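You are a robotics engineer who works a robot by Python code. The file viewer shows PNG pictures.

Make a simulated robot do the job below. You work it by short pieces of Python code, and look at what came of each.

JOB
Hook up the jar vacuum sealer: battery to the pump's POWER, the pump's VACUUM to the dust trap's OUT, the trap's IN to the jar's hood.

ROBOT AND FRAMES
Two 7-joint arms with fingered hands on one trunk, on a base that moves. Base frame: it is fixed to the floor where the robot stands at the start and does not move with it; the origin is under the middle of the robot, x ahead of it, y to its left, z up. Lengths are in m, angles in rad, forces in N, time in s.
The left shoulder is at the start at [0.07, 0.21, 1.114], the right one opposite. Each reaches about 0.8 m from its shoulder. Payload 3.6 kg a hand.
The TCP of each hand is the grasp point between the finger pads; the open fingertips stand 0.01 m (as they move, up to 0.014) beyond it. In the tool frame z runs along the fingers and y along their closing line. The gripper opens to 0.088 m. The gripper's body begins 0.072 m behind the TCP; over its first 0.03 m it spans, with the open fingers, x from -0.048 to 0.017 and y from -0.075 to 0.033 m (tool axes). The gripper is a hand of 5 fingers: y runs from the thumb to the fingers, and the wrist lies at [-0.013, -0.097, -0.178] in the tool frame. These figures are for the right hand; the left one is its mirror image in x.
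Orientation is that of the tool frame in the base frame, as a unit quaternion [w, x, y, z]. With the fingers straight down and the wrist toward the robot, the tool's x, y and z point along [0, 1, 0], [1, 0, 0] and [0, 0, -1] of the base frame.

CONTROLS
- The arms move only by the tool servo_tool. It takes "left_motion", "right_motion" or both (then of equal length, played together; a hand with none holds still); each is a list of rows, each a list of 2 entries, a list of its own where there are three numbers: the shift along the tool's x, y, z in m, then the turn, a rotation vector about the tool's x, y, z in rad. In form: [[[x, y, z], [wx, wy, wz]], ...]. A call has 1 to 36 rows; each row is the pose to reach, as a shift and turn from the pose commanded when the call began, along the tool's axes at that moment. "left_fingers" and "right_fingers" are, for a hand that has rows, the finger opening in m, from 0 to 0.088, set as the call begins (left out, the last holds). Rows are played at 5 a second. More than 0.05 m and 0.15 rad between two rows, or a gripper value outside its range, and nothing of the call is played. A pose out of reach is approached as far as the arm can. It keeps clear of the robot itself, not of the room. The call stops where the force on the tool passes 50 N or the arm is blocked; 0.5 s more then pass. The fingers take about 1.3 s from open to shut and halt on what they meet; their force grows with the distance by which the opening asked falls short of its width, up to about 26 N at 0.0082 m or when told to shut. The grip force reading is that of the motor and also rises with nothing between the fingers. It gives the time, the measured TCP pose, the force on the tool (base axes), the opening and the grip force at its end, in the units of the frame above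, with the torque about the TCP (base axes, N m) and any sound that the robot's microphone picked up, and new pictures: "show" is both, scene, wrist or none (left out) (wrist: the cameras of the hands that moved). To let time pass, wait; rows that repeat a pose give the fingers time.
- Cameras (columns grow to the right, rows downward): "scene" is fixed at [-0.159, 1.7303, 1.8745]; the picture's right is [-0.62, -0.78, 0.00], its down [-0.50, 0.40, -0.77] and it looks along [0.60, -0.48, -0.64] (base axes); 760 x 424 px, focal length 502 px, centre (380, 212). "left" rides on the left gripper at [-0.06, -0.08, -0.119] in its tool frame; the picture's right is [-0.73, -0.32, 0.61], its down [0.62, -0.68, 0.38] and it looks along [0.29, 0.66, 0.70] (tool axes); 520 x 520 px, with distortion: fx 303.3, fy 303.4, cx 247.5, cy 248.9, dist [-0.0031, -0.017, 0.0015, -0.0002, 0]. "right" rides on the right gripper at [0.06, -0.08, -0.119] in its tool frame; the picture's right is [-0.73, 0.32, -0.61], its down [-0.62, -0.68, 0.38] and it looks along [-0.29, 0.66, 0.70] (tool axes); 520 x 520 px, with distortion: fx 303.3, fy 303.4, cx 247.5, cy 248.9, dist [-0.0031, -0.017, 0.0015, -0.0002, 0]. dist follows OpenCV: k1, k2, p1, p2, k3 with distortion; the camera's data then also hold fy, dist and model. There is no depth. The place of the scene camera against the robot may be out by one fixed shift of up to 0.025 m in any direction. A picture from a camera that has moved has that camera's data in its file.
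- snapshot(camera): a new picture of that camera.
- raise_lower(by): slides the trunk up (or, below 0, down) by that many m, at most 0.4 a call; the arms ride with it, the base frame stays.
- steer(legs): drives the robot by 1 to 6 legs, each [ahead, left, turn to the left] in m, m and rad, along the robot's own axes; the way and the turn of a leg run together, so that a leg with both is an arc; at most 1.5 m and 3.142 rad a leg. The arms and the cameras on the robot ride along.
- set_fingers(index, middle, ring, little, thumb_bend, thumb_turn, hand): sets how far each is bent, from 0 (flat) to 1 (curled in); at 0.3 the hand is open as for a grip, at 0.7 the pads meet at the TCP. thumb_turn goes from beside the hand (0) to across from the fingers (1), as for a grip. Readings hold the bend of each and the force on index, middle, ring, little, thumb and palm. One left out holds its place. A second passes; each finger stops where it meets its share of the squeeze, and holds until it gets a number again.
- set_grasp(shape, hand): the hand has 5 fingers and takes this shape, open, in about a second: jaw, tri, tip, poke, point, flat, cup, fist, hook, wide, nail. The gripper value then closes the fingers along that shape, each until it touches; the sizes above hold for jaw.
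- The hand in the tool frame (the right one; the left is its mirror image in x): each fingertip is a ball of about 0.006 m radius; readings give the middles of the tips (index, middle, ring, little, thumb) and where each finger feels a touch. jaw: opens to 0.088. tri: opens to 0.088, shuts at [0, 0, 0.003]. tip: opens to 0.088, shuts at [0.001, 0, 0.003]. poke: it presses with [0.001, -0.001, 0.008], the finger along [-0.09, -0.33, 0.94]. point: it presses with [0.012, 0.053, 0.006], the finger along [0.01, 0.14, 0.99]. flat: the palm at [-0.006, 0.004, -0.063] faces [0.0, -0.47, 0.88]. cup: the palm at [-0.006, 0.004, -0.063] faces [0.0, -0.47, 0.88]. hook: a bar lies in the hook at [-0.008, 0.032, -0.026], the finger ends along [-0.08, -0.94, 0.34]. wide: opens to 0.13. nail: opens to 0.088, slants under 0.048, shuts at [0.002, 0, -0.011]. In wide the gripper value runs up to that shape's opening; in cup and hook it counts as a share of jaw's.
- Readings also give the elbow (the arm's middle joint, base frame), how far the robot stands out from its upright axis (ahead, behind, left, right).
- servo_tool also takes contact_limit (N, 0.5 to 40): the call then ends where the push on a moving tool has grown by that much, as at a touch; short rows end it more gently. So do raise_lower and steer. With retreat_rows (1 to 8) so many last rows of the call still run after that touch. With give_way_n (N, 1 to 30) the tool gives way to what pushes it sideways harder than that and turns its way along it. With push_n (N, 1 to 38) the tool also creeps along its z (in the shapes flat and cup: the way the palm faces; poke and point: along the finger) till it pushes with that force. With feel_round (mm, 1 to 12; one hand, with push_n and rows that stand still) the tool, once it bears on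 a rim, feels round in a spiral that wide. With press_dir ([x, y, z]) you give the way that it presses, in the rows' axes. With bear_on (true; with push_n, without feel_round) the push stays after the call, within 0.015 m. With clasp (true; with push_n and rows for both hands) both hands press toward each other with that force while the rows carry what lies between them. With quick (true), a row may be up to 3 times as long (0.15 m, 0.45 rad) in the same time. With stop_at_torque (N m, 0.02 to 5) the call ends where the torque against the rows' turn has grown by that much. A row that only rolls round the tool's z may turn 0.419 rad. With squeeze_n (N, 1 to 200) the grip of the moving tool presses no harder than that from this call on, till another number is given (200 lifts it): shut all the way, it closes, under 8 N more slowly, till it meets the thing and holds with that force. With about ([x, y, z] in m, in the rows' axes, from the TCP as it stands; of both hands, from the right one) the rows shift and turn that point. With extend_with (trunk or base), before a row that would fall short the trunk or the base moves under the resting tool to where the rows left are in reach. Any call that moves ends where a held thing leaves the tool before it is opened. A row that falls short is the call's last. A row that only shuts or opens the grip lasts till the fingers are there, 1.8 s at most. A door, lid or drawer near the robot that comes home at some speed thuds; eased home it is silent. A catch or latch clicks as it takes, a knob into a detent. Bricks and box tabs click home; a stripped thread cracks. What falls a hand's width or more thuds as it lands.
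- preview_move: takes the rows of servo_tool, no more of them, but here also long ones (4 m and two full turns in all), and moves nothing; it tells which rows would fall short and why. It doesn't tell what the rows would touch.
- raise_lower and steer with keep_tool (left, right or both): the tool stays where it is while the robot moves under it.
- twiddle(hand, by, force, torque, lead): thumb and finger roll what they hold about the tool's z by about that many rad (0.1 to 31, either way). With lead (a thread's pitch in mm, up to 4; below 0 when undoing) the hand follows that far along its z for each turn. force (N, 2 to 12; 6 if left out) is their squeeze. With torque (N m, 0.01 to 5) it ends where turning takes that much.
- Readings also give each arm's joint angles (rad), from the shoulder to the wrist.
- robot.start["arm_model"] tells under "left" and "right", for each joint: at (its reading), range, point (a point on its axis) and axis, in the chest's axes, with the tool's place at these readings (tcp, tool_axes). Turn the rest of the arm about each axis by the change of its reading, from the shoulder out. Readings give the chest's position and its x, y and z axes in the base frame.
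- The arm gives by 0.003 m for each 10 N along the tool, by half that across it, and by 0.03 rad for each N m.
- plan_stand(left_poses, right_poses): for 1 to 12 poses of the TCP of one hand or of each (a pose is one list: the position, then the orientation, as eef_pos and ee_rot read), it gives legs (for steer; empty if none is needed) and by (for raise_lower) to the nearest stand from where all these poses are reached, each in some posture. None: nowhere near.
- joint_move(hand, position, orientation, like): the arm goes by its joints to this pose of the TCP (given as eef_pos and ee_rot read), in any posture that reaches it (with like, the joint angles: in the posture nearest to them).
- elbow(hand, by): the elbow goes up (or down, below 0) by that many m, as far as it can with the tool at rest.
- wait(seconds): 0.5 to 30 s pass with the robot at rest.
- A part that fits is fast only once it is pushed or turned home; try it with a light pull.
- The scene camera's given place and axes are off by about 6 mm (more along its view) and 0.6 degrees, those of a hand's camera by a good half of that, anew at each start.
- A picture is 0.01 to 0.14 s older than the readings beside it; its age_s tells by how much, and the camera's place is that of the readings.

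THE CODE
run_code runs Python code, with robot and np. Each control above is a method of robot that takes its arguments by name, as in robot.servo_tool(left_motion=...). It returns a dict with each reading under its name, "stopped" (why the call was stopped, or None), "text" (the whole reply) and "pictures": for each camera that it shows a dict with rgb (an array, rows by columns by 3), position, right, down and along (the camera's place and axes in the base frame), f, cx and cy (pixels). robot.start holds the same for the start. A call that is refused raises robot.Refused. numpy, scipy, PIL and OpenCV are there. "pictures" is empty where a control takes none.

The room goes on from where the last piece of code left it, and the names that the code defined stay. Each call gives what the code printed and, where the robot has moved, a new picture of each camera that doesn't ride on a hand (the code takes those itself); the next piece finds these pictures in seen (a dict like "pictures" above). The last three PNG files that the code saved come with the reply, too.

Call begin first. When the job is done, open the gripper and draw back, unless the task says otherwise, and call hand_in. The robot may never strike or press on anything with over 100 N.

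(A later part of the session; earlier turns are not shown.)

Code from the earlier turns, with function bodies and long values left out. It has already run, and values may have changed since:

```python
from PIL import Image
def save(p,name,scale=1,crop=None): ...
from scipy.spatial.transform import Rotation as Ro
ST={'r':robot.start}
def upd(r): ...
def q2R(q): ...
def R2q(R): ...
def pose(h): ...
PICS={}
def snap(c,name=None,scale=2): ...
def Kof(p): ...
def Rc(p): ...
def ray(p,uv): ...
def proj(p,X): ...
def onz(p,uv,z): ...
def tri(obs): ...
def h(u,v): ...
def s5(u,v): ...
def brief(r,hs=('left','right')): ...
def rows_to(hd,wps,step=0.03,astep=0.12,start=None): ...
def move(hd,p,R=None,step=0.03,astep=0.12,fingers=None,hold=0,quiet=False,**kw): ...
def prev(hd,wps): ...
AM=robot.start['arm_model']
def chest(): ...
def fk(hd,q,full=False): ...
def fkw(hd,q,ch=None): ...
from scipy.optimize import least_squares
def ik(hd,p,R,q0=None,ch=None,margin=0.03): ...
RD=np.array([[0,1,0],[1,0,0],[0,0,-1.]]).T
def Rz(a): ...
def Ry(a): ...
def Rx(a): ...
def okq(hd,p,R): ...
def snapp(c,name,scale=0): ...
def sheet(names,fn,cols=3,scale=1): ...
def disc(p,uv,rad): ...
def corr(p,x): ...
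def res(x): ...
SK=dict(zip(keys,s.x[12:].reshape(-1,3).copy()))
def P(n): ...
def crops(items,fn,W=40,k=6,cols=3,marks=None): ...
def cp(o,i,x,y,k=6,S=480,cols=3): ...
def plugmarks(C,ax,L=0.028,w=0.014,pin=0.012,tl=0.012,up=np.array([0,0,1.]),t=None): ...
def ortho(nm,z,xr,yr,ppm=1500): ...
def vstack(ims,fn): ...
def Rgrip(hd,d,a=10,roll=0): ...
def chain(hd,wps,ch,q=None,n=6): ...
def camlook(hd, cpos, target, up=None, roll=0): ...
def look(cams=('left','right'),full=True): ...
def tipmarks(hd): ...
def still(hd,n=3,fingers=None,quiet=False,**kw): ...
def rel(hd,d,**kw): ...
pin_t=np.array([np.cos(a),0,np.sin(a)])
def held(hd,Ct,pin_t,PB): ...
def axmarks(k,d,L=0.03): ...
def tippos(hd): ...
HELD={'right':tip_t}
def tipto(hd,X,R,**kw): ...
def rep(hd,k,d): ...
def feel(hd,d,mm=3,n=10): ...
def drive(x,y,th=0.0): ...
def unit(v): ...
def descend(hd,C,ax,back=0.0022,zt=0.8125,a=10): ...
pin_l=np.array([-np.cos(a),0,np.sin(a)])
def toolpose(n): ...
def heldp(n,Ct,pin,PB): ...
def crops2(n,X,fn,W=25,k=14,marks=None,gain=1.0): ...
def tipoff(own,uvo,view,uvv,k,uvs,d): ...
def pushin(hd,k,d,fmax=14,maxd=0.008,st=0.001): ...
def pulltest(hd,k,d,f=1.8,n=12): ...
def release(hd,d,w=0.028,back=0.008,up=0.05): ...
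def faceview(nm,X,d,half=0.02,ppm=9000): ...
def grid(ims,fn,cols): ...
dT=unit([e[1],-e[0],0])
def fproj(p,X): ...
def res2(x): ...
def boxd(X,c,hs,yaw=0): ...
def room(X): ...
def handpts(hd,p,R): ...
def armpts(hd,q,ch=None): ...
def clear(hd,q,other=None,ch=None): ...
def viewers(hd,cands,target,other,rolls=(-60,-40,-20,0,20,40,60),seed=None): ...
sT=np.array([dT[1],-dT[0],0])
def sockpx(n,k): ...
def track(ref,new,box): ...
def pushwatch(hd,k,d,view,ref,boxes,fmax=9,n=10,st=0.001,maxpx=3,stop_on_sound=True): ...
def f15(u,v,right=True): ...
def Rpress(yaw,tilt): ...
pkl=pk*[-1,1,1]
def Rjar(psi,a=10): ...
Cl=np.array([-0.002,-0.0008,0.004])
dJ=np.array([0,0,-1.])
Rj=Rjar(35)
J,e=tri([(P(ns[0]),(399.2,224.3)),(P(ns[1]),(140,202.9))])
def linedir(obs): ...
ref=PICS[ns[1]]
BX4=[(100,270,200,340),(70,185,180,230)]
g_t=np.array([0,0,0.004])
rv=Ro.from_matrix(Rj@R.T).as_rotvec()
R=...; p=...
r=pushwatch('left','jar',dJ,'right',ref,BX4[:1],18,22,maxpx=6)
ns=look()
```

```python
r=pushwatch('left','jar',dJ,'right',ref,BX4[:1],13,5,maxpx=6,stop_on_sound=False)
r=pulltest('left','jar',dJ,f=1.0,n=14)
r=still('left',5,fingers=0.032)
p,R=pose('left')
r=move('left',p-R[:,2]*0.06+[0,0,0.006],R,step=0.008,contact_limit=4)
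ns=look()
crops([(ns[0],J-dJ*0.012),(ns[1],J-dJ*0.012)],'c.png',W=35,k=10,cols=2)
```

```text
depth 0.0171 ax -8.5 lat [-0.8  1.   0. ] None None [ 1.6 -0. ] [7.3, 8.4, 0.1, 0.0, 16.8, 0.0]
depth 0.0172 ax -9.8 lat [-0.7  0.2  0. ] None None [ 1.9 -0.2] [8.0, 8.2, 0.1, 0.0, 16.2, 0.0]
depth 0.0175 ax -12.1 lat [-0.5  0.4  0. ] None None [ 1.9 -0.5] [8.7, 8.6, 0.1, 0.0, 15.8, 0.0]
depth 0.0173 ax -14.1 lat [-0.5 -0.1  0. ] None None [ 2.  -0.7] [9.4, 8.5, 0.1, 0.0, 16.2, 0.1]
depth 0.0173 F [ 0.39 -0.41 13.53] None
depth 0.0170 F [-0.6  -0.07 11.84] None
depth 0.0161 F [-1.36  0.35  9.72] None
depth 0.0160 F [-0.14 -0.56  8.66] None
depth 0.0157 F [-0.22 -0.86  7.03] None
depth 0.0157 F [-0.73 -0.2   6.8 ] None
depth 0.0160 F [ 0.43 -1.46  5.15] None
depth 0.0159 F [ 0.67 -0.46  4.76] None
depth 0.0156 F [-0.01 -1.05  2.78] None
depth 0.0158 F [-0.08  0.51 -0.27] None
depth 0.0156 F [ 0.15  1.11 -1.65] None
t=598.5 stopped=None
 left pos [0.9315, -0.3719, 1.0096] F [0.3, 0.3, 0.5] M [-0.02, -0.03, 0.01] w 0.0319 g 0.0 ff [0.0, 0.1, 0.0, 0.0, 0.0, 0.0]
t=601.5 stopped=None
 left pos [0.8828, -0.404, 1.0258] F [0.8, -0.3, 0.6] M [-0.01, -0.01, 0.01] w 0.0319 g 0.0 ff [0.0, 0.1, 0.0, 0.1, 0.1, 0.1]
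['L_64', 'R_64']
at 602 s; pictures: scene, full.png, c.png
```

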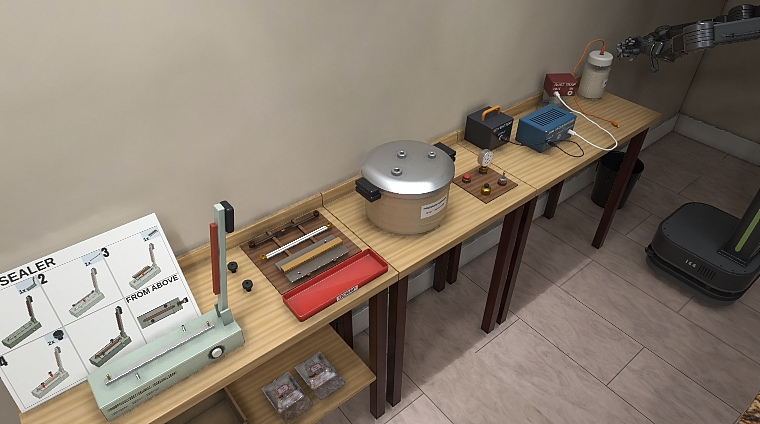

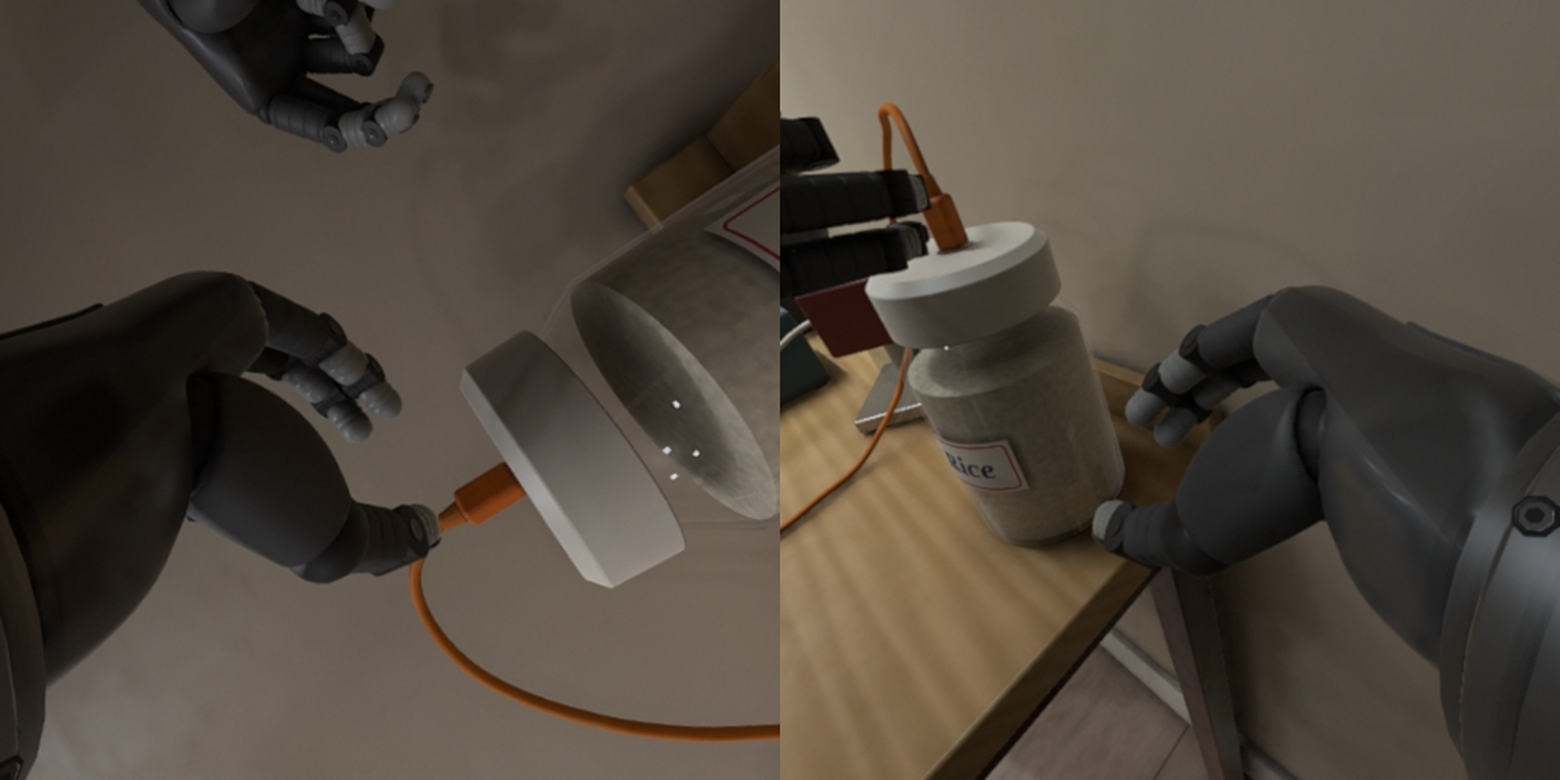

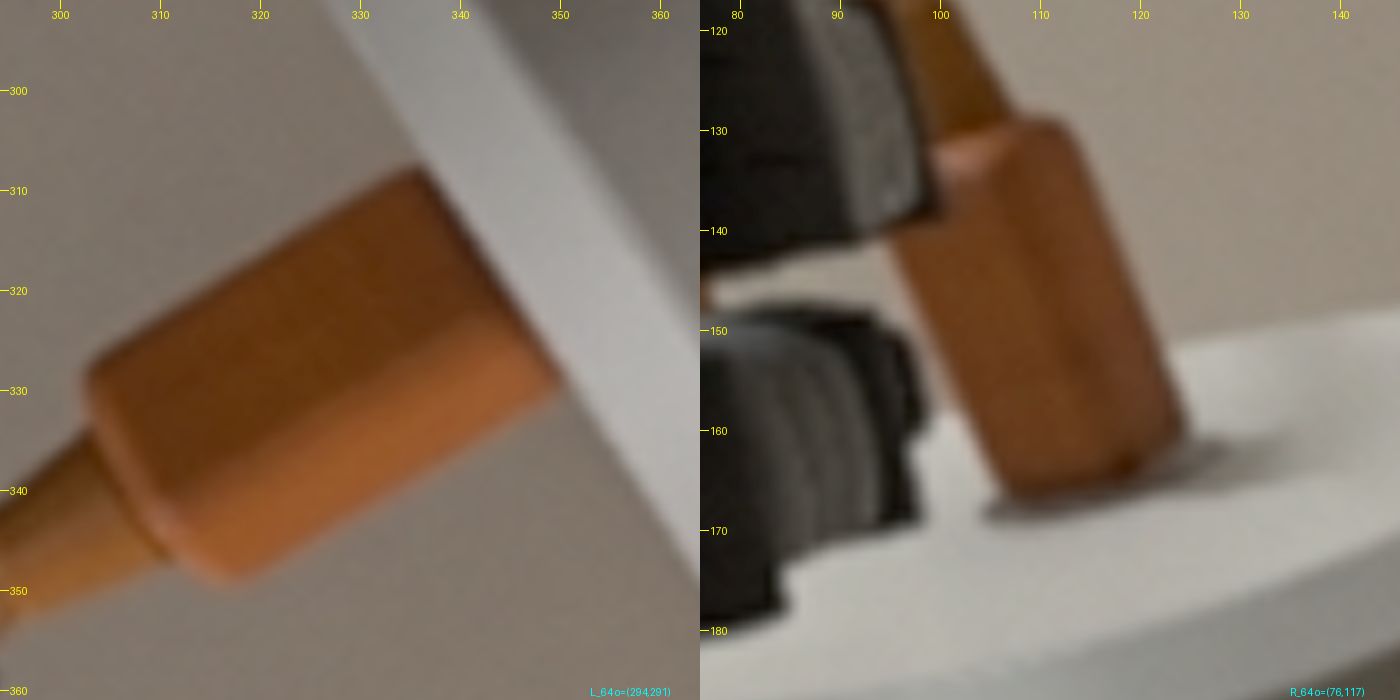

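```python
r=move('right',[0.84,-0.68,0.98],None)
r=move('right',[0.70,-0.88,1.04],RD);print(r['right_joint angles'])
r=move('left',[0.78,-0.47,1.07],None)
r=move('left',[0.70,-0.50,1.05],RD);print(r['left_joint angles'])
r=drive(0.17,-0.66)
r=drive(0.17,-0.26)
ns=look()
vstack([ortho(ns[0],0.809,(0.6,0.9),(-0.35,-0.05),2800)],'o.png')
save(robot.snapshot(camera='scene')['pictures']['scene'],'s1.png',5,(500,0,720,170))
```

```text
t=604.0 stopped=None
 right pos [0.8356, -0.6814, 0.9827] F [-0.3, 0.1, 0.2] M [0.03, 0.02, 0.03] w 0.0286 g 0.0 ff [0.0, 0.1, 0.1, 0.0, 0.0, 0.0]
t=607.1 stopped=None
 right pos [0.7008, -0.8774, 1.0412] F [0.4, -0.6, 0.1] M [0.02, 0.0, 0.03] w 0.0286 g 0.0 ff [0.1, 0.0, 0.0, 0.1, 0.0, 0.0]
[1.517, 1.19, -1.791, 2.347, 0.717, -1.206, 1.375]
t=609.4 stopped=None
 left pos [0.7812, -0.4691, 1.067] F [0.8, 0.5, 0.2] M [-0.01, -0.03, 0.03] w 0.0319 g 0.0 ff [0.0, 0.0, 0.0, 0.0, 0.0, 0.0]
t=611.5 stopped=None
 left pos [0.7358, -0.4844, 1.0605] F [-0.1, -0.5, -0.5] M [0.04, -0.03, 0.0] w 0.0319 g 0.0 ff [0.1, 0.0, 0.0, 0.0, 0.0, 0.0]
[0.07, -0.161, -0.204, 2.335, -0.387, -1.41, -0.642]
t=613.5 stopped=None
 left pos [0.6575, -0.4835, 1.0621] F [0.0, -0.6, 0.6] M [-0.01, 0.04, 0.02] w 0.0319 g 0.0 ff [0.1, 0.1, 0.0, 0.1, 0.0, 0.0]
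 right pos [0.6208, -0.875, 1.04] F [0.4, 0.0, 0.5] M [0.01, -0.03, -0.02] w 0.0286 g 0.1 ff [0.1, 0.0, 0.0, 0.0, 0.0, 0.0]
[0.1722, -0.6569, 0.015] [0.526, 0.267, 0.27, 0.55]
t=616.7 stopped=None
 left pos [0.6526, -0.0902, 1.0622] F [-0.7, -0.2, -0.3] M [0.0, -0.01, 0.03] w 0.0319 g 0.1 ff [0.0, 0.1, 0.0, 0.1, 0.0, 0.0]
 right pos [0.6216, -0.4831, 1.0397] F [-0.4, -0.3, 0.3] M [-0.01, -0.04, -0.01] w 0.0286 g 0.0 ff [0.1, 0.1, 0.0, 0.0, 0.0, 0.1]
[0.1699, -0.2708, 0.022] [0.527, 0.267, 0.27, 0.551]
['L_65', 'R_65']
at 617 s; pictures: scene, full.png, o.png, s1.png
```

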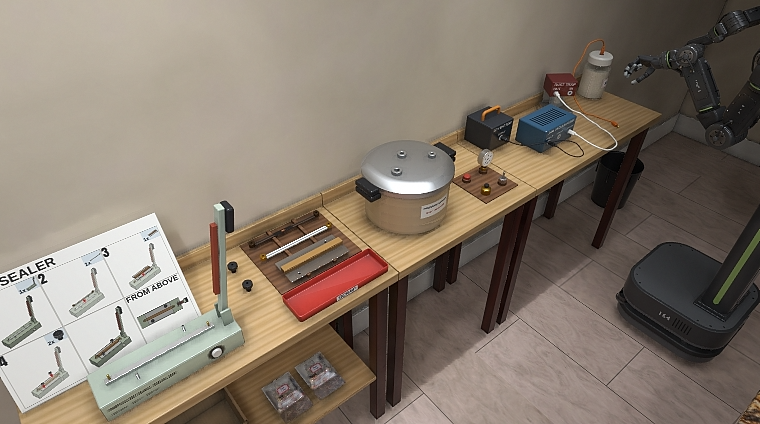

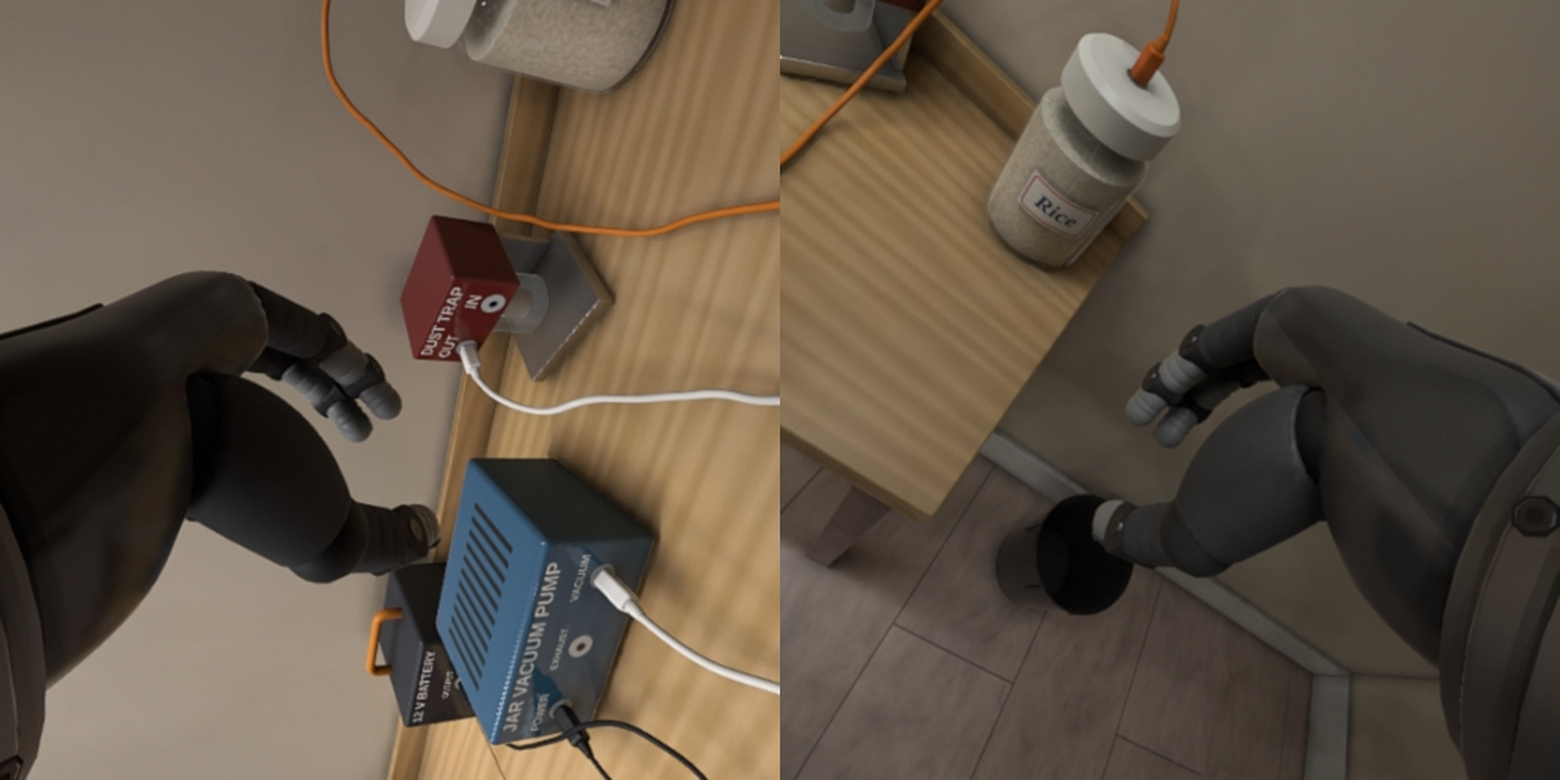

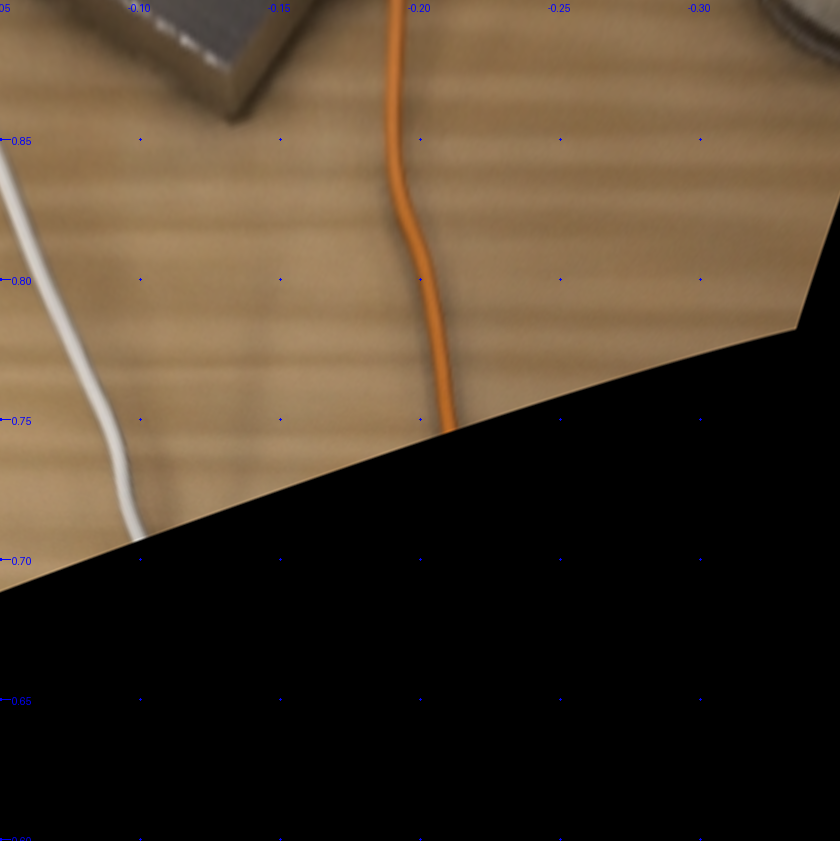

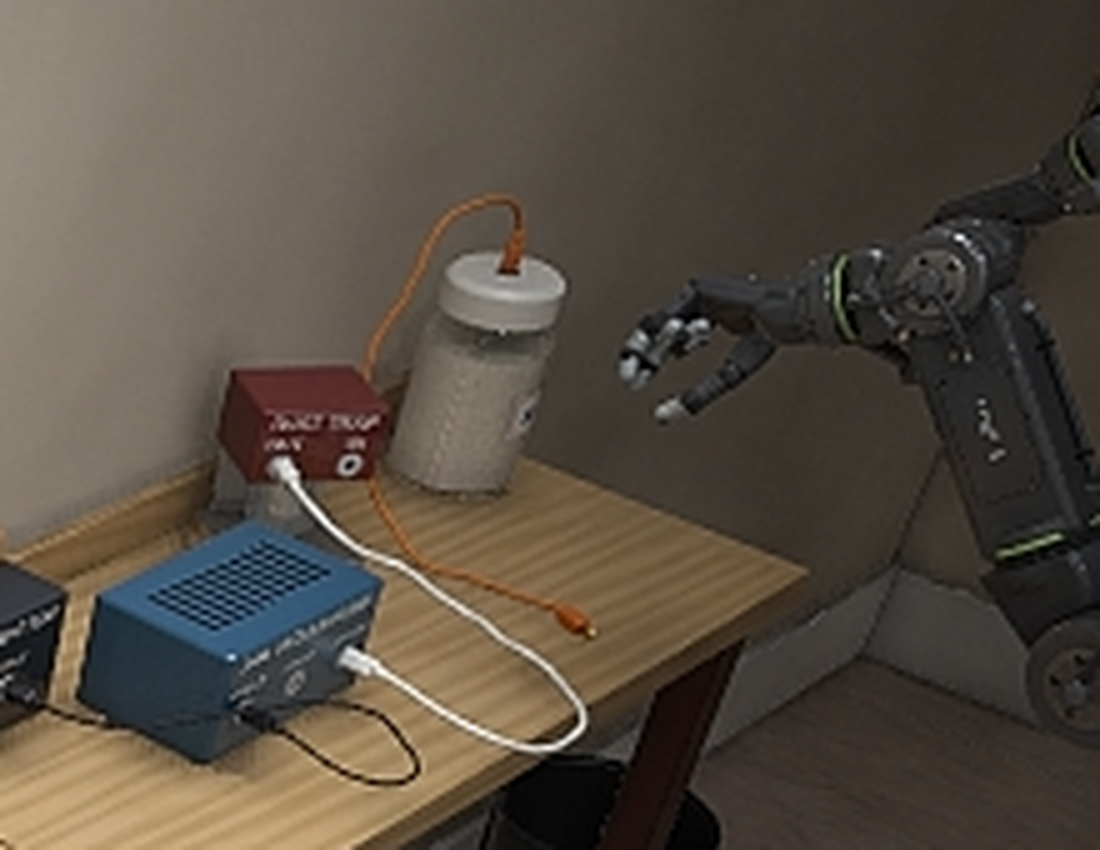

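```python
print(ST['r']['left_elbow'],pose('left'))
r=drive(0.08,-0.20)
p,R=pose('left')
qb,e1,e2=ik('left',p+[0.03,0.05,0.03],Rz(-15)@RD,[1.8,1.2,-1.9,2.3,1.0,-1.0,1.0]);print(qb,e1,e2)
try:
    r=upd(robot.joint_move(hand='left',position=list(map(float,p+[0.03,0.05,0.03])),orientation=R2q(Rz(-15)@RD),like=list(map(float,qb))));brief(r);print(r['left_joint angles'],r['left_elbow'])
except robot.Refused as e: print('refused',e)
def hdg(a): return np.array([np.cos(np.radians(a)),np.sin(np.radians(a)),0])
Rin=Rgrip('right',dT,10,35)
HR=np.array([0.002,-0.002,0.0035])+pin_t*0.0285
for base,th in [((0.31,0.0,1.24),0),((0.31,0.08,1.22),0),((0.28,0.08,1.24),-15)]:
    print(base,th);ch=(np.array(base),Rz(th))
    q=chain('right',[([0.74,-0.1,0.93],Rgrip('right',hdg(80),10,10)),([0.80,-0.06,0.93],Rgrip('right',hdg(10),10,25)),(SK['in']-dT*0.045-Rin@HR,Rin),(SK['in']+dT*0.017-Rin@HR,Rin)],ch)
    o=armpts('right',q,ch)
    for yaw in (-65,-80):
        PT=SK['out']+dT*0.028-sT*0.004;PT[2]=0.951;R=Rpress(yaw,35);p=PT-R@pkl;ql_,e1,e2=ik('left',p,R,[1.2,0,-2,0.8,0.8,0.2,0.7],ch);X,r_=armpts('left',ql_,ch)
        print('  press',yaw,np.round(ql_,2),round(e1,4),round(e2,3),np.round(clear('left',ql_,o,ch),3),np.round(room(X)-r_,3)[3:].min())
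```

```text
[0.285, -0.1124, 0.9914] (array([ 0.6526, -0.0897,  1.0622]), array([[ 0.2409,  0.892 ,  0.3824],
       [ 0.7639, -0.4173,  0.4922],
       [ 0.5987,  0.1735, -0.782 ]]))
t=619.2 stopped=None
 left pos [0.5617, -0.0188, 1.0617] F [-0.2, -0.8, 0.0] M [0.04, -0.01, 0.02] w 0.0319 g 0.0 ff [0.0, 0.1, 0.0, 0.0, 0.0, 0.1]
 right pos [0.5313, -0.4117, 1.0396] F [-0.4, 0.9, 0.7] M [0.03, 0.01, -0.03] w 0.0286 g 0.0 ff [0.0, 0.0, 0.0, 0.0, 0.1, 0.1]
[0.0784, -0.1962, 0.018] [0.528, 0.267, 0.269, 0.551]
[ 1.7872  1.1122 -1.8955  2.0516  1.1298 -0.9215  0.8311] 1.846861560467426e-07 1.6207477983796215e-06
t=622.1 stopped=None
 left pos [0.5925, 0.032, 1.0908] F [0.5, 0.0, 0.0] M [0.01, -0.03, -0.01] w 0.0319 g 0.0 ff [0.0, 0.0, 0.1, 0.1, 0.0, 0.0]
 right pos [0.53, -0.4092, 1.0402] F [0.2, -0.8, -0.4] M [0.02, -0.01, -0.03] w 0.0286 g 0.1 ff [0.0, 0.1, 0.0, 0.0, 0.0, 0.0]
[1.721, 1.117, -1.806, 2.059, 1.119, -0.965, 0.826] [0.3007, 0.2782, 1.3035]
(0.31, 0.0, 1.24) 0
    [ 1.31  0.8  -1.73  2.19  0.72 -1.3   1.79] 0.0 0.0 elbow [ 0.6  -0.41  1.18]
    [ 1.55  0.43 -1.91  1.77  1.27 -1.38  2.89] 0.0 0.0 elbow [ 0.67 -0.31  1.23]
    [ 1.28  0.49 -1.59  1.41  1.39 -1.38  2.97] 0.0326 0.309 elbow [ 0.65 -0.33  1.16]
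    [ 1.31  0.46 -1.6   1.27  1.36 -1.38  2.97] 0.0205 0.182 elbow [ 0.65 -0.32  1.16]
  press -65 [ 1.46  0.2  -2.14  0.99  0.75  0.42  0.91] 0.0 0.0 [-0.018  0.035] 0.007
  press -80 [ 1.38 -0.   -2.27  0.47  0.52  0.93  1.22] 0.0 0.0 [-0.015  0.032] 0.009
(0.31, 0.08, 1.22) 0
    [ 1.4   1.08 -1.76  2.26  0.81 -1.16  1.61] 0.0 0.0 elbow [ 0.54 -0.39  1.19]
    [ 1.6   0.68 -1.91  1.89  1.26 -1.38  2.76] 0.0 0.0 elbow [ 0.63 -0.3   1.22]
    [ 1.29  0.75 -1.55  1.62  1.35 -1.38  2.97] 0.024 0.24 elbow [ 0.61 -0.32  1.15]
    [ 1.33  0.69 -1.59  1.45  1.34 -1.38  2.97] 0.0122 0.116 elbow [ 0.62 -0.3   1.16]
  press -65 [ 1.47 -0.01 -2.14  0.84  0.75  0.35  1.01] 0.0 0.0 [-0.018  0.044] 0.007
  press -80 [ 1.3  -0.22 -1.91  0.19  0.06  0.9   1.41] 0.0042 0.019 [-0.016  0.038] 0.01
(0.28, 0.08, 1.24) -15
    [ 1.36  0.63 -1.71  1.89  0.88 -1.09  1.42] 0.0 0.0 elbow [ 0.5  -0.36  1.18]
    [ 1.46  0.25 -1.78  1.45  1.23 -1.38  2.5 ] 0.0 0.0 elbow [ 0.57 -0.27  1.2 ]
    [ 1.32  0.21 -1.64  1.19  1.29 -1.38  2.97] 0.0099 0.083 elbow [ 0.57 -0.25  1.16]
    [ 1.32  0.14 -1.61  0.95  1.26 -1.36  2.87] 0.0 0.0 elbow [ 0.57 -0.23  1.16]
  press -65 [ 1.42  0.39 -2.02  1.04  0.82  0.28  0.8 ] 0.0 0.0 [-0.018  0.047] 0.007
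  press -80 [ 1.42  0.21 -2.25  0.62  0.6   0.77  1.15] 0.0 0.0 [-0.015  0.046] 0.009
at 622 s; pictures: scene
```

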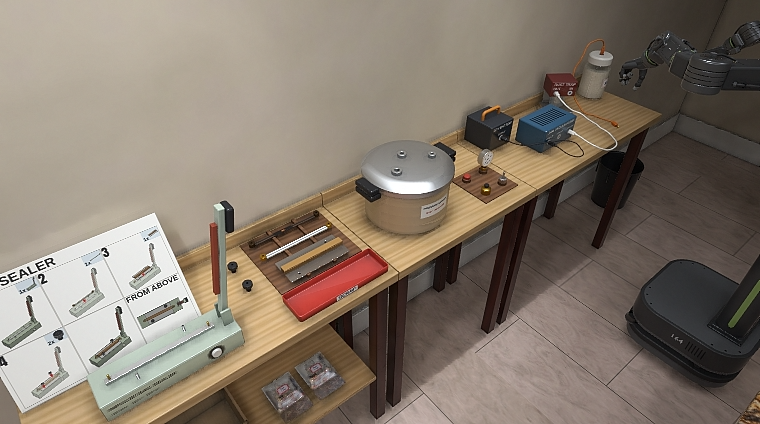

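```python
import inspect
ns=look(('left','right'))
s=snap('scene','S_a',0)
Image.fromarray(np.asarray(s['rgb'])).resize((1520,848),Image.LANCZOS).save('scene.png')
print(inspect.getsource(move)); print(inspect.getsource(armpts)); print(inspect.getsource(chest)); print(ST['r']['text'])
```

```text
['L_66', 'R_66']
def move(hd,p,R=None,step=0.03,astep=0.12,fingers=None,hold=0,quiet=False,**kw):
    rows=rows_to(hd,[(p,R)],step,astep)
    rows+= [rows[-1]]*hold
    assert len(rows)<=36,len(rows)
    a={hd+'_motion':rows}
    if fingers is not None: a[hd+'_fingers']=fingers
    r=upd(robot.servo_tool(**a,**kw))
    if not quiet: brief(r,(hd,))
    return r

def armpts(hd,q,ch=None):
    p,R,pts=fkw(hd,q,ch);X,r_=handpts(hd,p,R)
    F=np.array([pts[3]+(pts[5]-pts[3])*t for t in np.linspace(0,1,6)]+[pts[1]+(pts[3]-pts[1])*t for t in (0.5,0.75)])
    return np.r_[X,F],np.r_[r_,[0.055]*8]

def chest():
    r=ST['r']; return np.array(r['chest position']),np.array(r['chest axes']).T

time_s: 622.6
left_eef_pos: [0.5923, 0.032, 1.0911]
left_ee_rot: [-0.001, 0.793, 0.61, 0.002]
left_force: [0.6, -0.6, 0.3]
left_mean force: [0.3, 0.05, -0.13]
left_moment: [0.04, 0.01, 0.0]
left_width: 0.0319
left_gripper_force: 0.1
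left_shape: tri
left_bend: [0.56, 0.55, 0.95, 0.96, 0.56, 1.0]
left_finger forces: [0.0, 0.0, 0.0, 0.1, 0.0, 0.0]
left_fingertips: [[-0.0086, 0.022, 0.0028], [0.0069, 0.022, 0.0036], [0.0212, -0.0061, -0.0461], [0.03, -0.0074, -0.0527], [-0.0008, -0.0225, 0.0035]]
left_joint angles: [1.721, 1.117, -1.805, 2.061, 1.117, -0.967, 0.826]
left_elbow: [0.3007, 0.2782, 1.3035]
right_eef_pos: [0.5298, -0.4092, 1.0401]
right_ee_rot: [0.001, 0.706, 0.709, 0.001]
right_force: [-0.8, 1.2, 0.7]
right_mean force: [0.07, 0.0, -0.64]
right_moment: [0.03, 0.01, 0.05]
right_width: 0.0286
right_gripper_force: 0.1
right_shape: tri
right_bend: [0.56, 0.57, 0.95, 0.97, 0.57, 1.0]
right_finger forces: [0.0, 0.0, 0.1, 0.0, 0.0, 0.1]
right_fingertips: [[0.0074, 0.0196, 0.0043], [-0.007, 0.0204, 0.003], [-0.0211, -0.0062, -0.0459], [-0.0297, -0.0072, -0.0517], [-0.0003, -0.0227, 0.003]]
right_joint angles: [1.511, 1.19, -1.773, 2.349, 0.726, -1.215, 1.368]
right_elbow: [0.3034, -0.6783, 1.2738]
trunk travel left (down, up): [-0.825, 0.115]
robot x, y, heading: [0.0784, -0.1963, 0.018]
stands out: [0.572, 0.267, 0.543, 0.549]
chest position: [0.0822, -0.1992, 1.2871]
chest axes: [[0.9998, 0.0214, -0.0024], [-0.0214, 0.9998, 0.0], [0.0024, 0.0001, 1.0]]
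at 623 s; pictures: scene, full.png, scene.png
```

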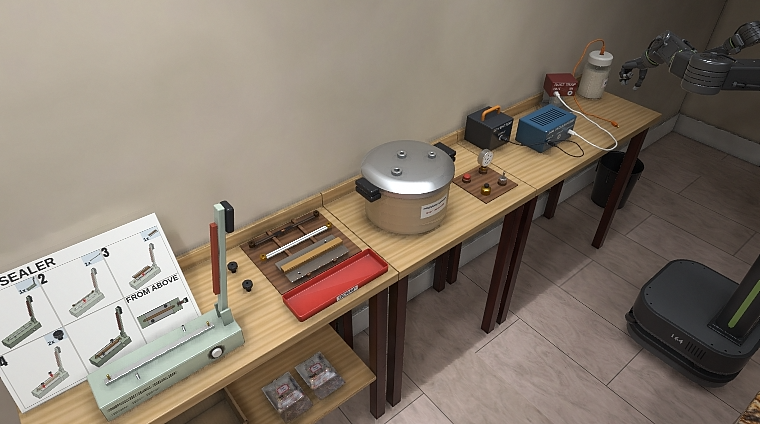

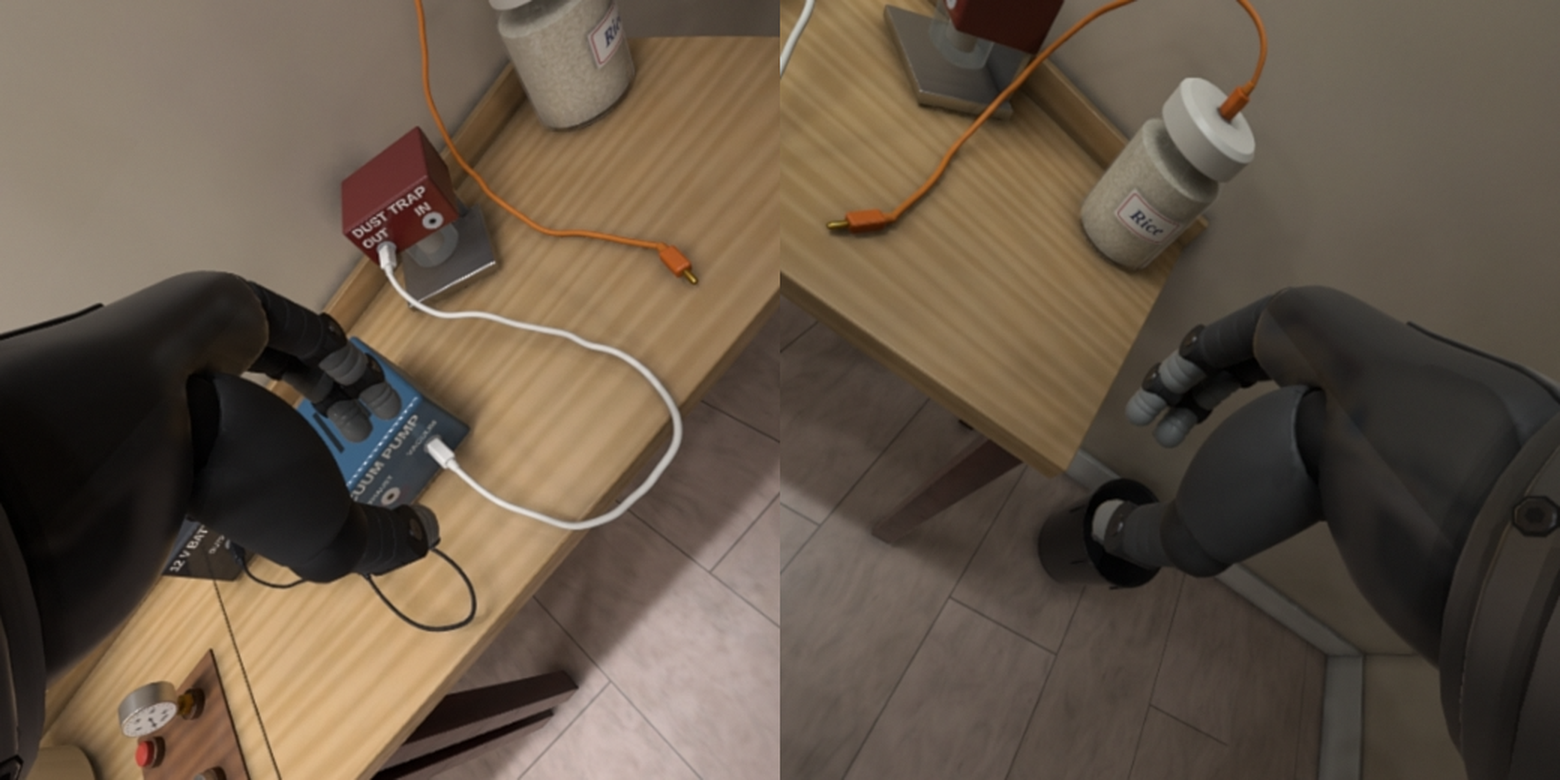

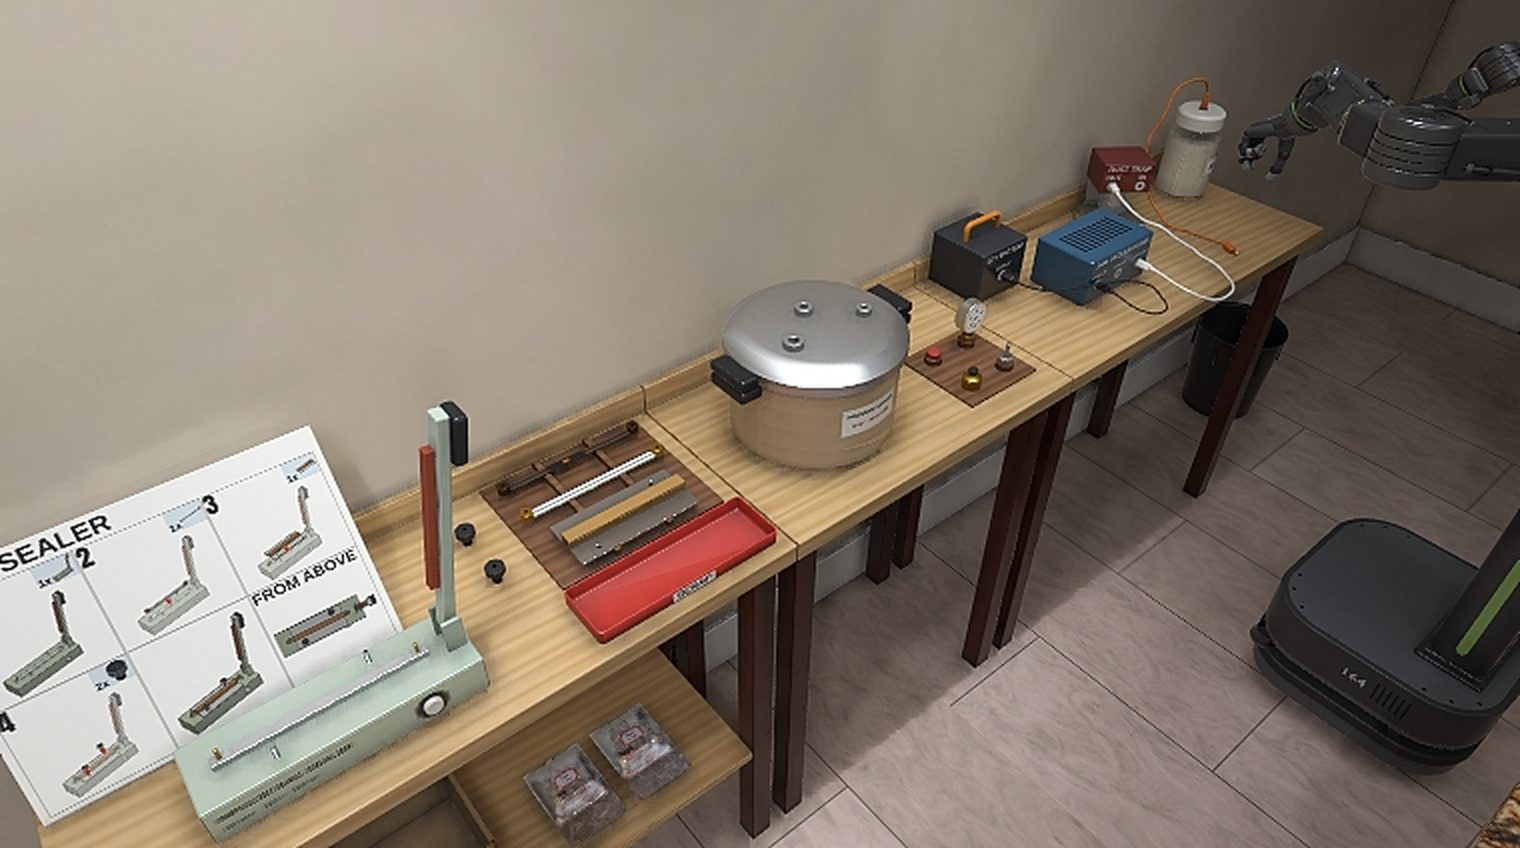

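```python
print(np.array(AM['right']['range']).T, np.array(AM['left']['range']).T)
HR=np.array([0.002,-0.002,0.0035])+pin_t*0.0285
def CH(x,y,z,th): return (np.array([x,y,z]),Rz(th))
q0=np.array(ST['r']['right_joint angles'])
Cp=np.array([0.70,-0.215,0.8125])
rgR=np.array(AM['right']['range'])
def marg(q,rg): return np.min(np.minimum(q-rg[:,0],rg[:,1]-q))
def ikpath(hd,wps,chs,q,n=5):
    out=[];pp=None
    for (p,R),ch in zip(wps,chs):
        p=np.array(p,float)
        if pp is None: q,e1,e2=ik(hd,p,R,q,ch)
        else:
            rv=Ro.from_matrix(Rp.T@R).as_rotvec()
            for t in np.linspace(0,1,n+1)[1:]:
                c=(chp[0]+(ch[0]-chp[0])*t, chp[1]@Ro.from_rotvec(Ro.from_matrix(chp[1].T@ch[1]).as_rotvec()*t).as_matrix())
                q,e1,e2=ik(hd,pp+(p-pp)*t,Rp@Ro.from_rotvec(rv*t).as_matrix(),q,c)
        pp,Rp,chp=p,R,ch;out.append((q.copy(),e1,e2))
    return out
c0=CH(0.2,-0.2,1.27,0)
pre=[((0.65,-0.3,0.95),RD),(Cp+[0,0,0.06],Rgrip('right',hdg(187))),(Cp,Rgrip('right',hdg(187))),((0.72,-0.17,0.9),Rgrip('right',hdg(130))),((0.75,-0.12,0.93),Rgrip('right',hdg(75)))]
o=ikpath('right',pre,[c0]*5,q0)
for a in o: print(np.round(a[0],2),round(a[1],4),round(a[2],3))
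qm=o[-1][0]
for roll in (20,35):
  Rin=Rgrip('right',dT,10,roll)
  for (x,y,z,th) in [(0.28,0.08,1.24,-15),(0.28,0.12,1.27,-25),(0.28,0.2,1.27,-25),(0.30,0.2,1.3,-35),(0.28,0.1,1.33,-25),(0.28,0.0,1.3,-30),(0.28,0.28,1.27,-35),(0.3,0.15,1.2,-30)]:
    c1=CH(x,y,z,th)
    w=[pre[-1],pre[-1],((0.80,-0.07,0.93),Rgrip('right',hdg(10),10,roll/2)),(SK['in']-dT*0.045-Rin@HR,Rin),(SK['in']+dT*0.018-Rin@HR,Rin)]
    o=ikpath('right',w,[c0]+[c1]*4,qm)
    print(roll,(x,y,z,th),[round(a[1],3) for a in o[1:]],np.round(o[-2][0],2),np.round(o[-1][0],2),'clear',np.round(clear('right',o[-1][0],None,c1)[0],3))
```

```text
[[-1.1519 -0.4014 -2.5656  0.0349 -2.8623 -1.4137 -3.002 ]
 [ 2.9671  2.5656  2.5656  2.5133  2.8623  1.4137  3.002 ]] [[-1.1519 -0.4014 -2.5656  0.0349 -2.8623 -1.4137 -3.002 ]
 [ 2.9671  2.5656  2.5656  2.5133  2.8623  1.4137  3.002 ]]
[ 1.31  0.72 -1.8   2.16  0.52 -1.36  1.64] 0.0 0.0
[ 1.14  0.31 -1.59  1.04  1.99 -1.05 -1.15] 0.0 0.0
[ 1.04  0.2  -1.57  0.79  2.01 -1.05 -1.34] 0.0 0.0
[ 1.17  0.42 -1.65  1.51  0.99 -0.68  0.64] 0.0 0.0
[ 1.09  0.09 -1.49  1.39  0.44 -1.38  1.7 ] 0.0 0.0
20 (0.28, 0.08, 1.24, -15) [np.float64(0.0), np.float64(0.0), np.float64(0.001), np.float64(0.0)] [ 1.74 -0.21 -2.54  1.02  2.13 -1.14  2.97] [ 1.54 -0.25 -2.53  0.54  2.14 -1.29  2.69] clear -0.004
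20 (0.28, 0.12, 1.27, -25) [np.float64(0.0), np.float64(0.0), np.float64(0.0), np.float64(0.017)] [ 1.39 -0.27 -2.06  0.64  1.55 -1.38  2.8 ] [ 1.25 -0.37 -1.57  0.21  1.07 -1.35  2.5 ] clear 0.009
20 (0.28, 0.2, 1.27, -25) [np.float64(0.0), np.float64(0.0), np.float64(0.0), np.float64(0.017)] [ 1.38 -0.09 -1.93  0.7   1.42 -1.38  2.7 ] [ 1.3  -0.26 -1.85  0.19  1.37 -1.28  2.38] clear 0.01
20 (0.3, 0.2, 1.3, -35) [np.float64(0.0), np.float64(0.0), np.float64(0.005), np.float64(0.033)] [ 1.17 -0.37 -1.57  0.36  0.97 -1.38  2.49] [ 1.19 -0.37 -1.57  0.25  1.   -1.21  2.4 ] clear 0.023
20 (0.28, 0.1, 1.33, -25) [np.float64(0.0), np.float64(0.0), np.float64(0.006), np.float64(0.029)] [ 1.11 -0.37 -1.59  0.37  0.97 -1.38  2.69] [ 1.14 -0.37 -1.57  0.23  0.99 -1.23  2.57] clear 0.019
20 (0.28, 0.0, 1.3, -30) [np.float64(0.0), np.float64(0.012), np.float64(0.032), np.float64(0.05)] [ 1.17 -0.37 -1.73  0.78  1.08 -1.38  2.97] [ 1.14 -0.37 -1.57  0.64  0.93 -1.34  2.81] clear 0.029
20 (0.28, 0.28, 1.27, -35) [np.float64(0.0), np.float64(0.0), np.float64(0.013), np.float64(0.045)] [ 1.23 -0.34 -1.34  0.19  0.82 -1.31  2.27] [ 1.24 -0.3  -1.33  0.19  0.81 -1.17  2.25] clear 0.035
20 (0.3, 0.15, 1.2, -30) [np.float64(0.0), np.float64(0.0), np.float64(0.0), np.float64(0.008)] [ 1.63 -0.24 -2.15  0.88  1.75 -1.38  2.82] [ 1.49 -0.37 -2.16  0.37  1.76 -1.38  2.5 ] clear 0.001
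35 (0.28, 0.08, 1.24, -15) [np.float64(0.0), np.float64(0.0), np.float64(0.01), np.float64(0.0)] [ 1.32  0.21 -1.64  1.19  1.29 -1.38  2.97] [ 1.32  0.14 -1.6   0.94  1.26 -1.36  2.87] clear -0.004
35 (0.28, 0.12, 1.27, -25) [np.float64(0.0), np.float64(0.0), np.float64(0.0), np.float64(0.001)] [ 1.25  0.01 -1.63  0.99  1.19 -1.33  2.89] [ 1.26 -0.32 -1.55  0.19  1.26 -1.22  2.41] clear -0.004
35 (0.28, 0.2, 1.27, -25) [np.float64(0.0), np.float64(0.0), np.float64(0.0), np.float64(0.004)] [ 1.21  0.15 -1.5   0.98  1.12 -1.35  2.71] [ 1.26 -0.19 -1.44  0.19  1.2  -1.2   2.27] clear -0.001
35 (0.3, 0.2, 1.3, -35) [np.float64(0.0), np.float64(0.0), np.float64(0.0), np.float64(0.021)] [ 1.09 -0.15 -1.35  0.69  0.91 -1.33  2.52] [ 1.17 -0.34 -1.27  0.19  0.94 -1.11  2.26] clear 0.012
35 (0.28, 0.1, 1.33, -25) [np.float64(0.0), np.float64(0.0), np.float64(0.0), np.float64(0.013)] [ 1.06 -0.12 -1.46  0.77  0.95 -1.3   2.79] [ 1.12 -0.33 -1.4   0.19  1.03 -1.1   2.46] clear 0.005
35 (0.28, 0.0, 1.3, -30) [np.float64(0.0), np.float64(0.005), np.float64(0.011), np.float64(0.03)] [ 1.1  -0.37 -1.57  0.72  0.99 -1.3   2.92] [ 1.14 -0.37 -1.57  0.56  1.06 -1.17  2.77] clear 0.017
35 (0.28, 0.28, 1.27, -35) [np.float64(0.0), np.float64(0.0), np.float64(0.002), np.float64(0.036)] [ 1.23 -0.27 -1.22  0.19  0.97 -1.22  2.16] [ 1.23 -0.24 -1.19  0.19  0.94 -1.08  2.15] clear 0.027
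35 (0.3, 0.15, 1.2, -30) [np.float64(0.0), np.float64(0.0), np.float64(0.0), np.float64(0.0)] [ 1.46  0.03 -1.75  1.14  1.4  -1.35  2.9 ] [ 1.43 -0.15 -1.72  0.62  1.45 -1.33  2.56] clear -0.004
at 623 s; pictures: none, as the robot has not moved
```

```python
import time,itertools
def ikm(hd,p,R,q0,ch,w=0.03):
    c,C=ch;pc=C.T@(np.array(p)-c);Rc_=C.T@R
    rg=np.array(AM[hd]['range']);lo=rg[:,0]+0.01;hi=rg[:,1]-0.01
    q0=np.clip(q0,lo+1e-3,hi-1e-3)
    def f(q):
        P_,Rr=fk(hd,q);m=np.minimum(q-rg[:,0],rg[:,1]-q)
        return np.r_[(P_-pc)*20,Ro.from_matrix(Rc_.T@Rr).as_rotvec()*4,w*np.maximum(0,0.5-m)**2*4,(q-q0)*0.001]
    s=least_squares(f,q0,bounds=(lo,hi),max_nfev=30);e=f(s.x)
    return s.x,np.linalg.norm(e[:3])/20,marg(s.x,rg)
def HRa(a): return np.array([0.002,-0.002,0.0035])+np.array([np.cos(np.radians(a)),0,np.sin(np.radians(a))])*0.0285
t0=time.time();res=[]
qs=np.array([1.4,0.1,-1.7,1.1,1.3,-1.2,2.7])
for a,roll in [(10,35),(20,35),(20,25)]:
  Rin=Rgrip('right',dT,a,roll)
  for x,y,z,th in itertools.product((0.27,0.33),(0.1,0.2,0.3),(1.24,1.32),(-15,-30)):
    c1=CH(x,y,z,th)
    q1,e1,m1=ikm('right',SK['in']-dT*0.03-Rin@HRa(a),Rin,qs,c1)
    q2,e2,m2=ikm('right',SK['in']+dT*0.022-Rin@HRa(a),Rin,q1,c1)
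    res.append((min(m1,m2)-20*(e1+e2),a,roll,x,y,z,th,q1,q2))
    if time.time()-t0>100: break
print(time.time()-t0,len(res))
for a,roll in [(10,35),(20,35),(20,25)]:
  for r_ in sorted([r for r in res if r[1:3]==(a,roll)],key=lambda r:-r[0])[:5]: print(round(r_[0],2),r_[1:7],np.round(r_[7],2),np.round(r_[8],2))
```

```text
13.083290100097656 72
0.29 (10, 35, 0.33, 0.3, 1.32, -15) [ 1.28  0.64 -1.83  1.21  1.33 -1.05  2.71] [ 1.29  0.48 -1.87  0.83  1.53 -1.02  2.45]
0.28 (10, 35, 0.33, 0.3, 1.24, -30) [ 1.5   0.24 -1.98  1.02  1.61 -1.12  2.56] [ 1.43 -0.05 -2.18  0.35  2.   -1.14  2.14]
0.27 (10, 35, 0.27, 0.3, 1.24, -15) [ 1.52  0.48 -2.01  1.01  1.64 -1.1   2.56] [ 1.42  0.18 -2.18  0.31  2.04 -1.14  2.13]
0.24 (10, 35, 0.33, 0.3, 1.24, -15) [ 1.58  0.69 -2.05  1.39  1.51 -1.07  2.76] [ 1.59  0.54 -2.15  1.06  1.74 -1.02  2.52]
0.22 (10, 35, 0.33, 0.2, 1.32, -30) [ 1.31  0.07 -1.94  0.97  1.41 -1.08  2.77] [ 1.22 -0.18 -1.84  0.33  1.52 -1.09  2.35]
0.24 (20, 35, 0.33, 0.3, 1.32, -30) [ 1.14  0.25 -1.59  0.98  1.01 -1.12  2.74] [ 1.17 -0.07 -1.59  0.28  1.24 -0.98  2.32]
0.18 (20, 35, 0.27, 0.3, 1.32, -15) [ 1.1   0.48 -1.46  0.97  1.   -1.13  2.74] [ 1.16  0.14 -1.42  0.23  1.18 -0.98  2.3 ]
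0.16 (20, 35, 0.33, 0.3, 1.24, -30) [ 1.41  0.33 -1.8   1.19  1.24 -1.16  2.85] [ 1.43  0.15 -1.91  0.78  1.48 -1.06  2.59]
0.15 (20, 35, 0.33, 0.3, 1.32, -15) [ 0.92  0.67 -1.28  1.35  0.83 -1.25  2.85] [ 1.09  0.56 -1.48  1.03  1.03 -1.1   2.72]
0.15 (20, 35, 0.27, 0.3, 1.24, -15) [ 1.38  0.57 -1.75  1.19  1.24 -1.17  2.85] [ 1.41  0.4  -1.85  0.77  1.46 -1.07  2.59]
0.11 (20, 25, 0.27, 0.3, 1.24, -15) [ 1.54  0.43 -2.06  1.1   1.39 -1.18  2.89] [ 1.49  0.23 -2.19  0.63  1.67 -1.1   2.58]
0.11 (20, 25, 0.33, 0.3, 1.24, -30) [ 1.56  0.17 -2.11  1.12  1.42 -1.15  2.89] [ 1.49 -0.01 -2.19  0.65  1.64 -1.1   2.58]
0.06 (20, 25, 0.33, 0.3, 1.32, -15) [ 1.1   0.6  -1.55  1.29  0.89 -1.32  2.94] [ 1.24  0.46 -1.77  0.96  1.11 -1.15  2.79]
0.05 (20, 25, 0.33, 0.3, 1.32, -30) [ 1.27  0.13 -1.88  0.88  1.15 -1.15  2.81] [ 1.18 -0.16 -1.72  0.2   1.19 -1.04  2.38]
0.03 (20, 25, 0.27, 0.3, 1.32, -15) [ 1.25  0.36 -1.8   0.87  1.15 -1.15  2.81] [ 1.18  0.08 -1.58  0.2   1.15 -1.04  2.39]
at 623 s; pictures: none, as the robot has not moved
```

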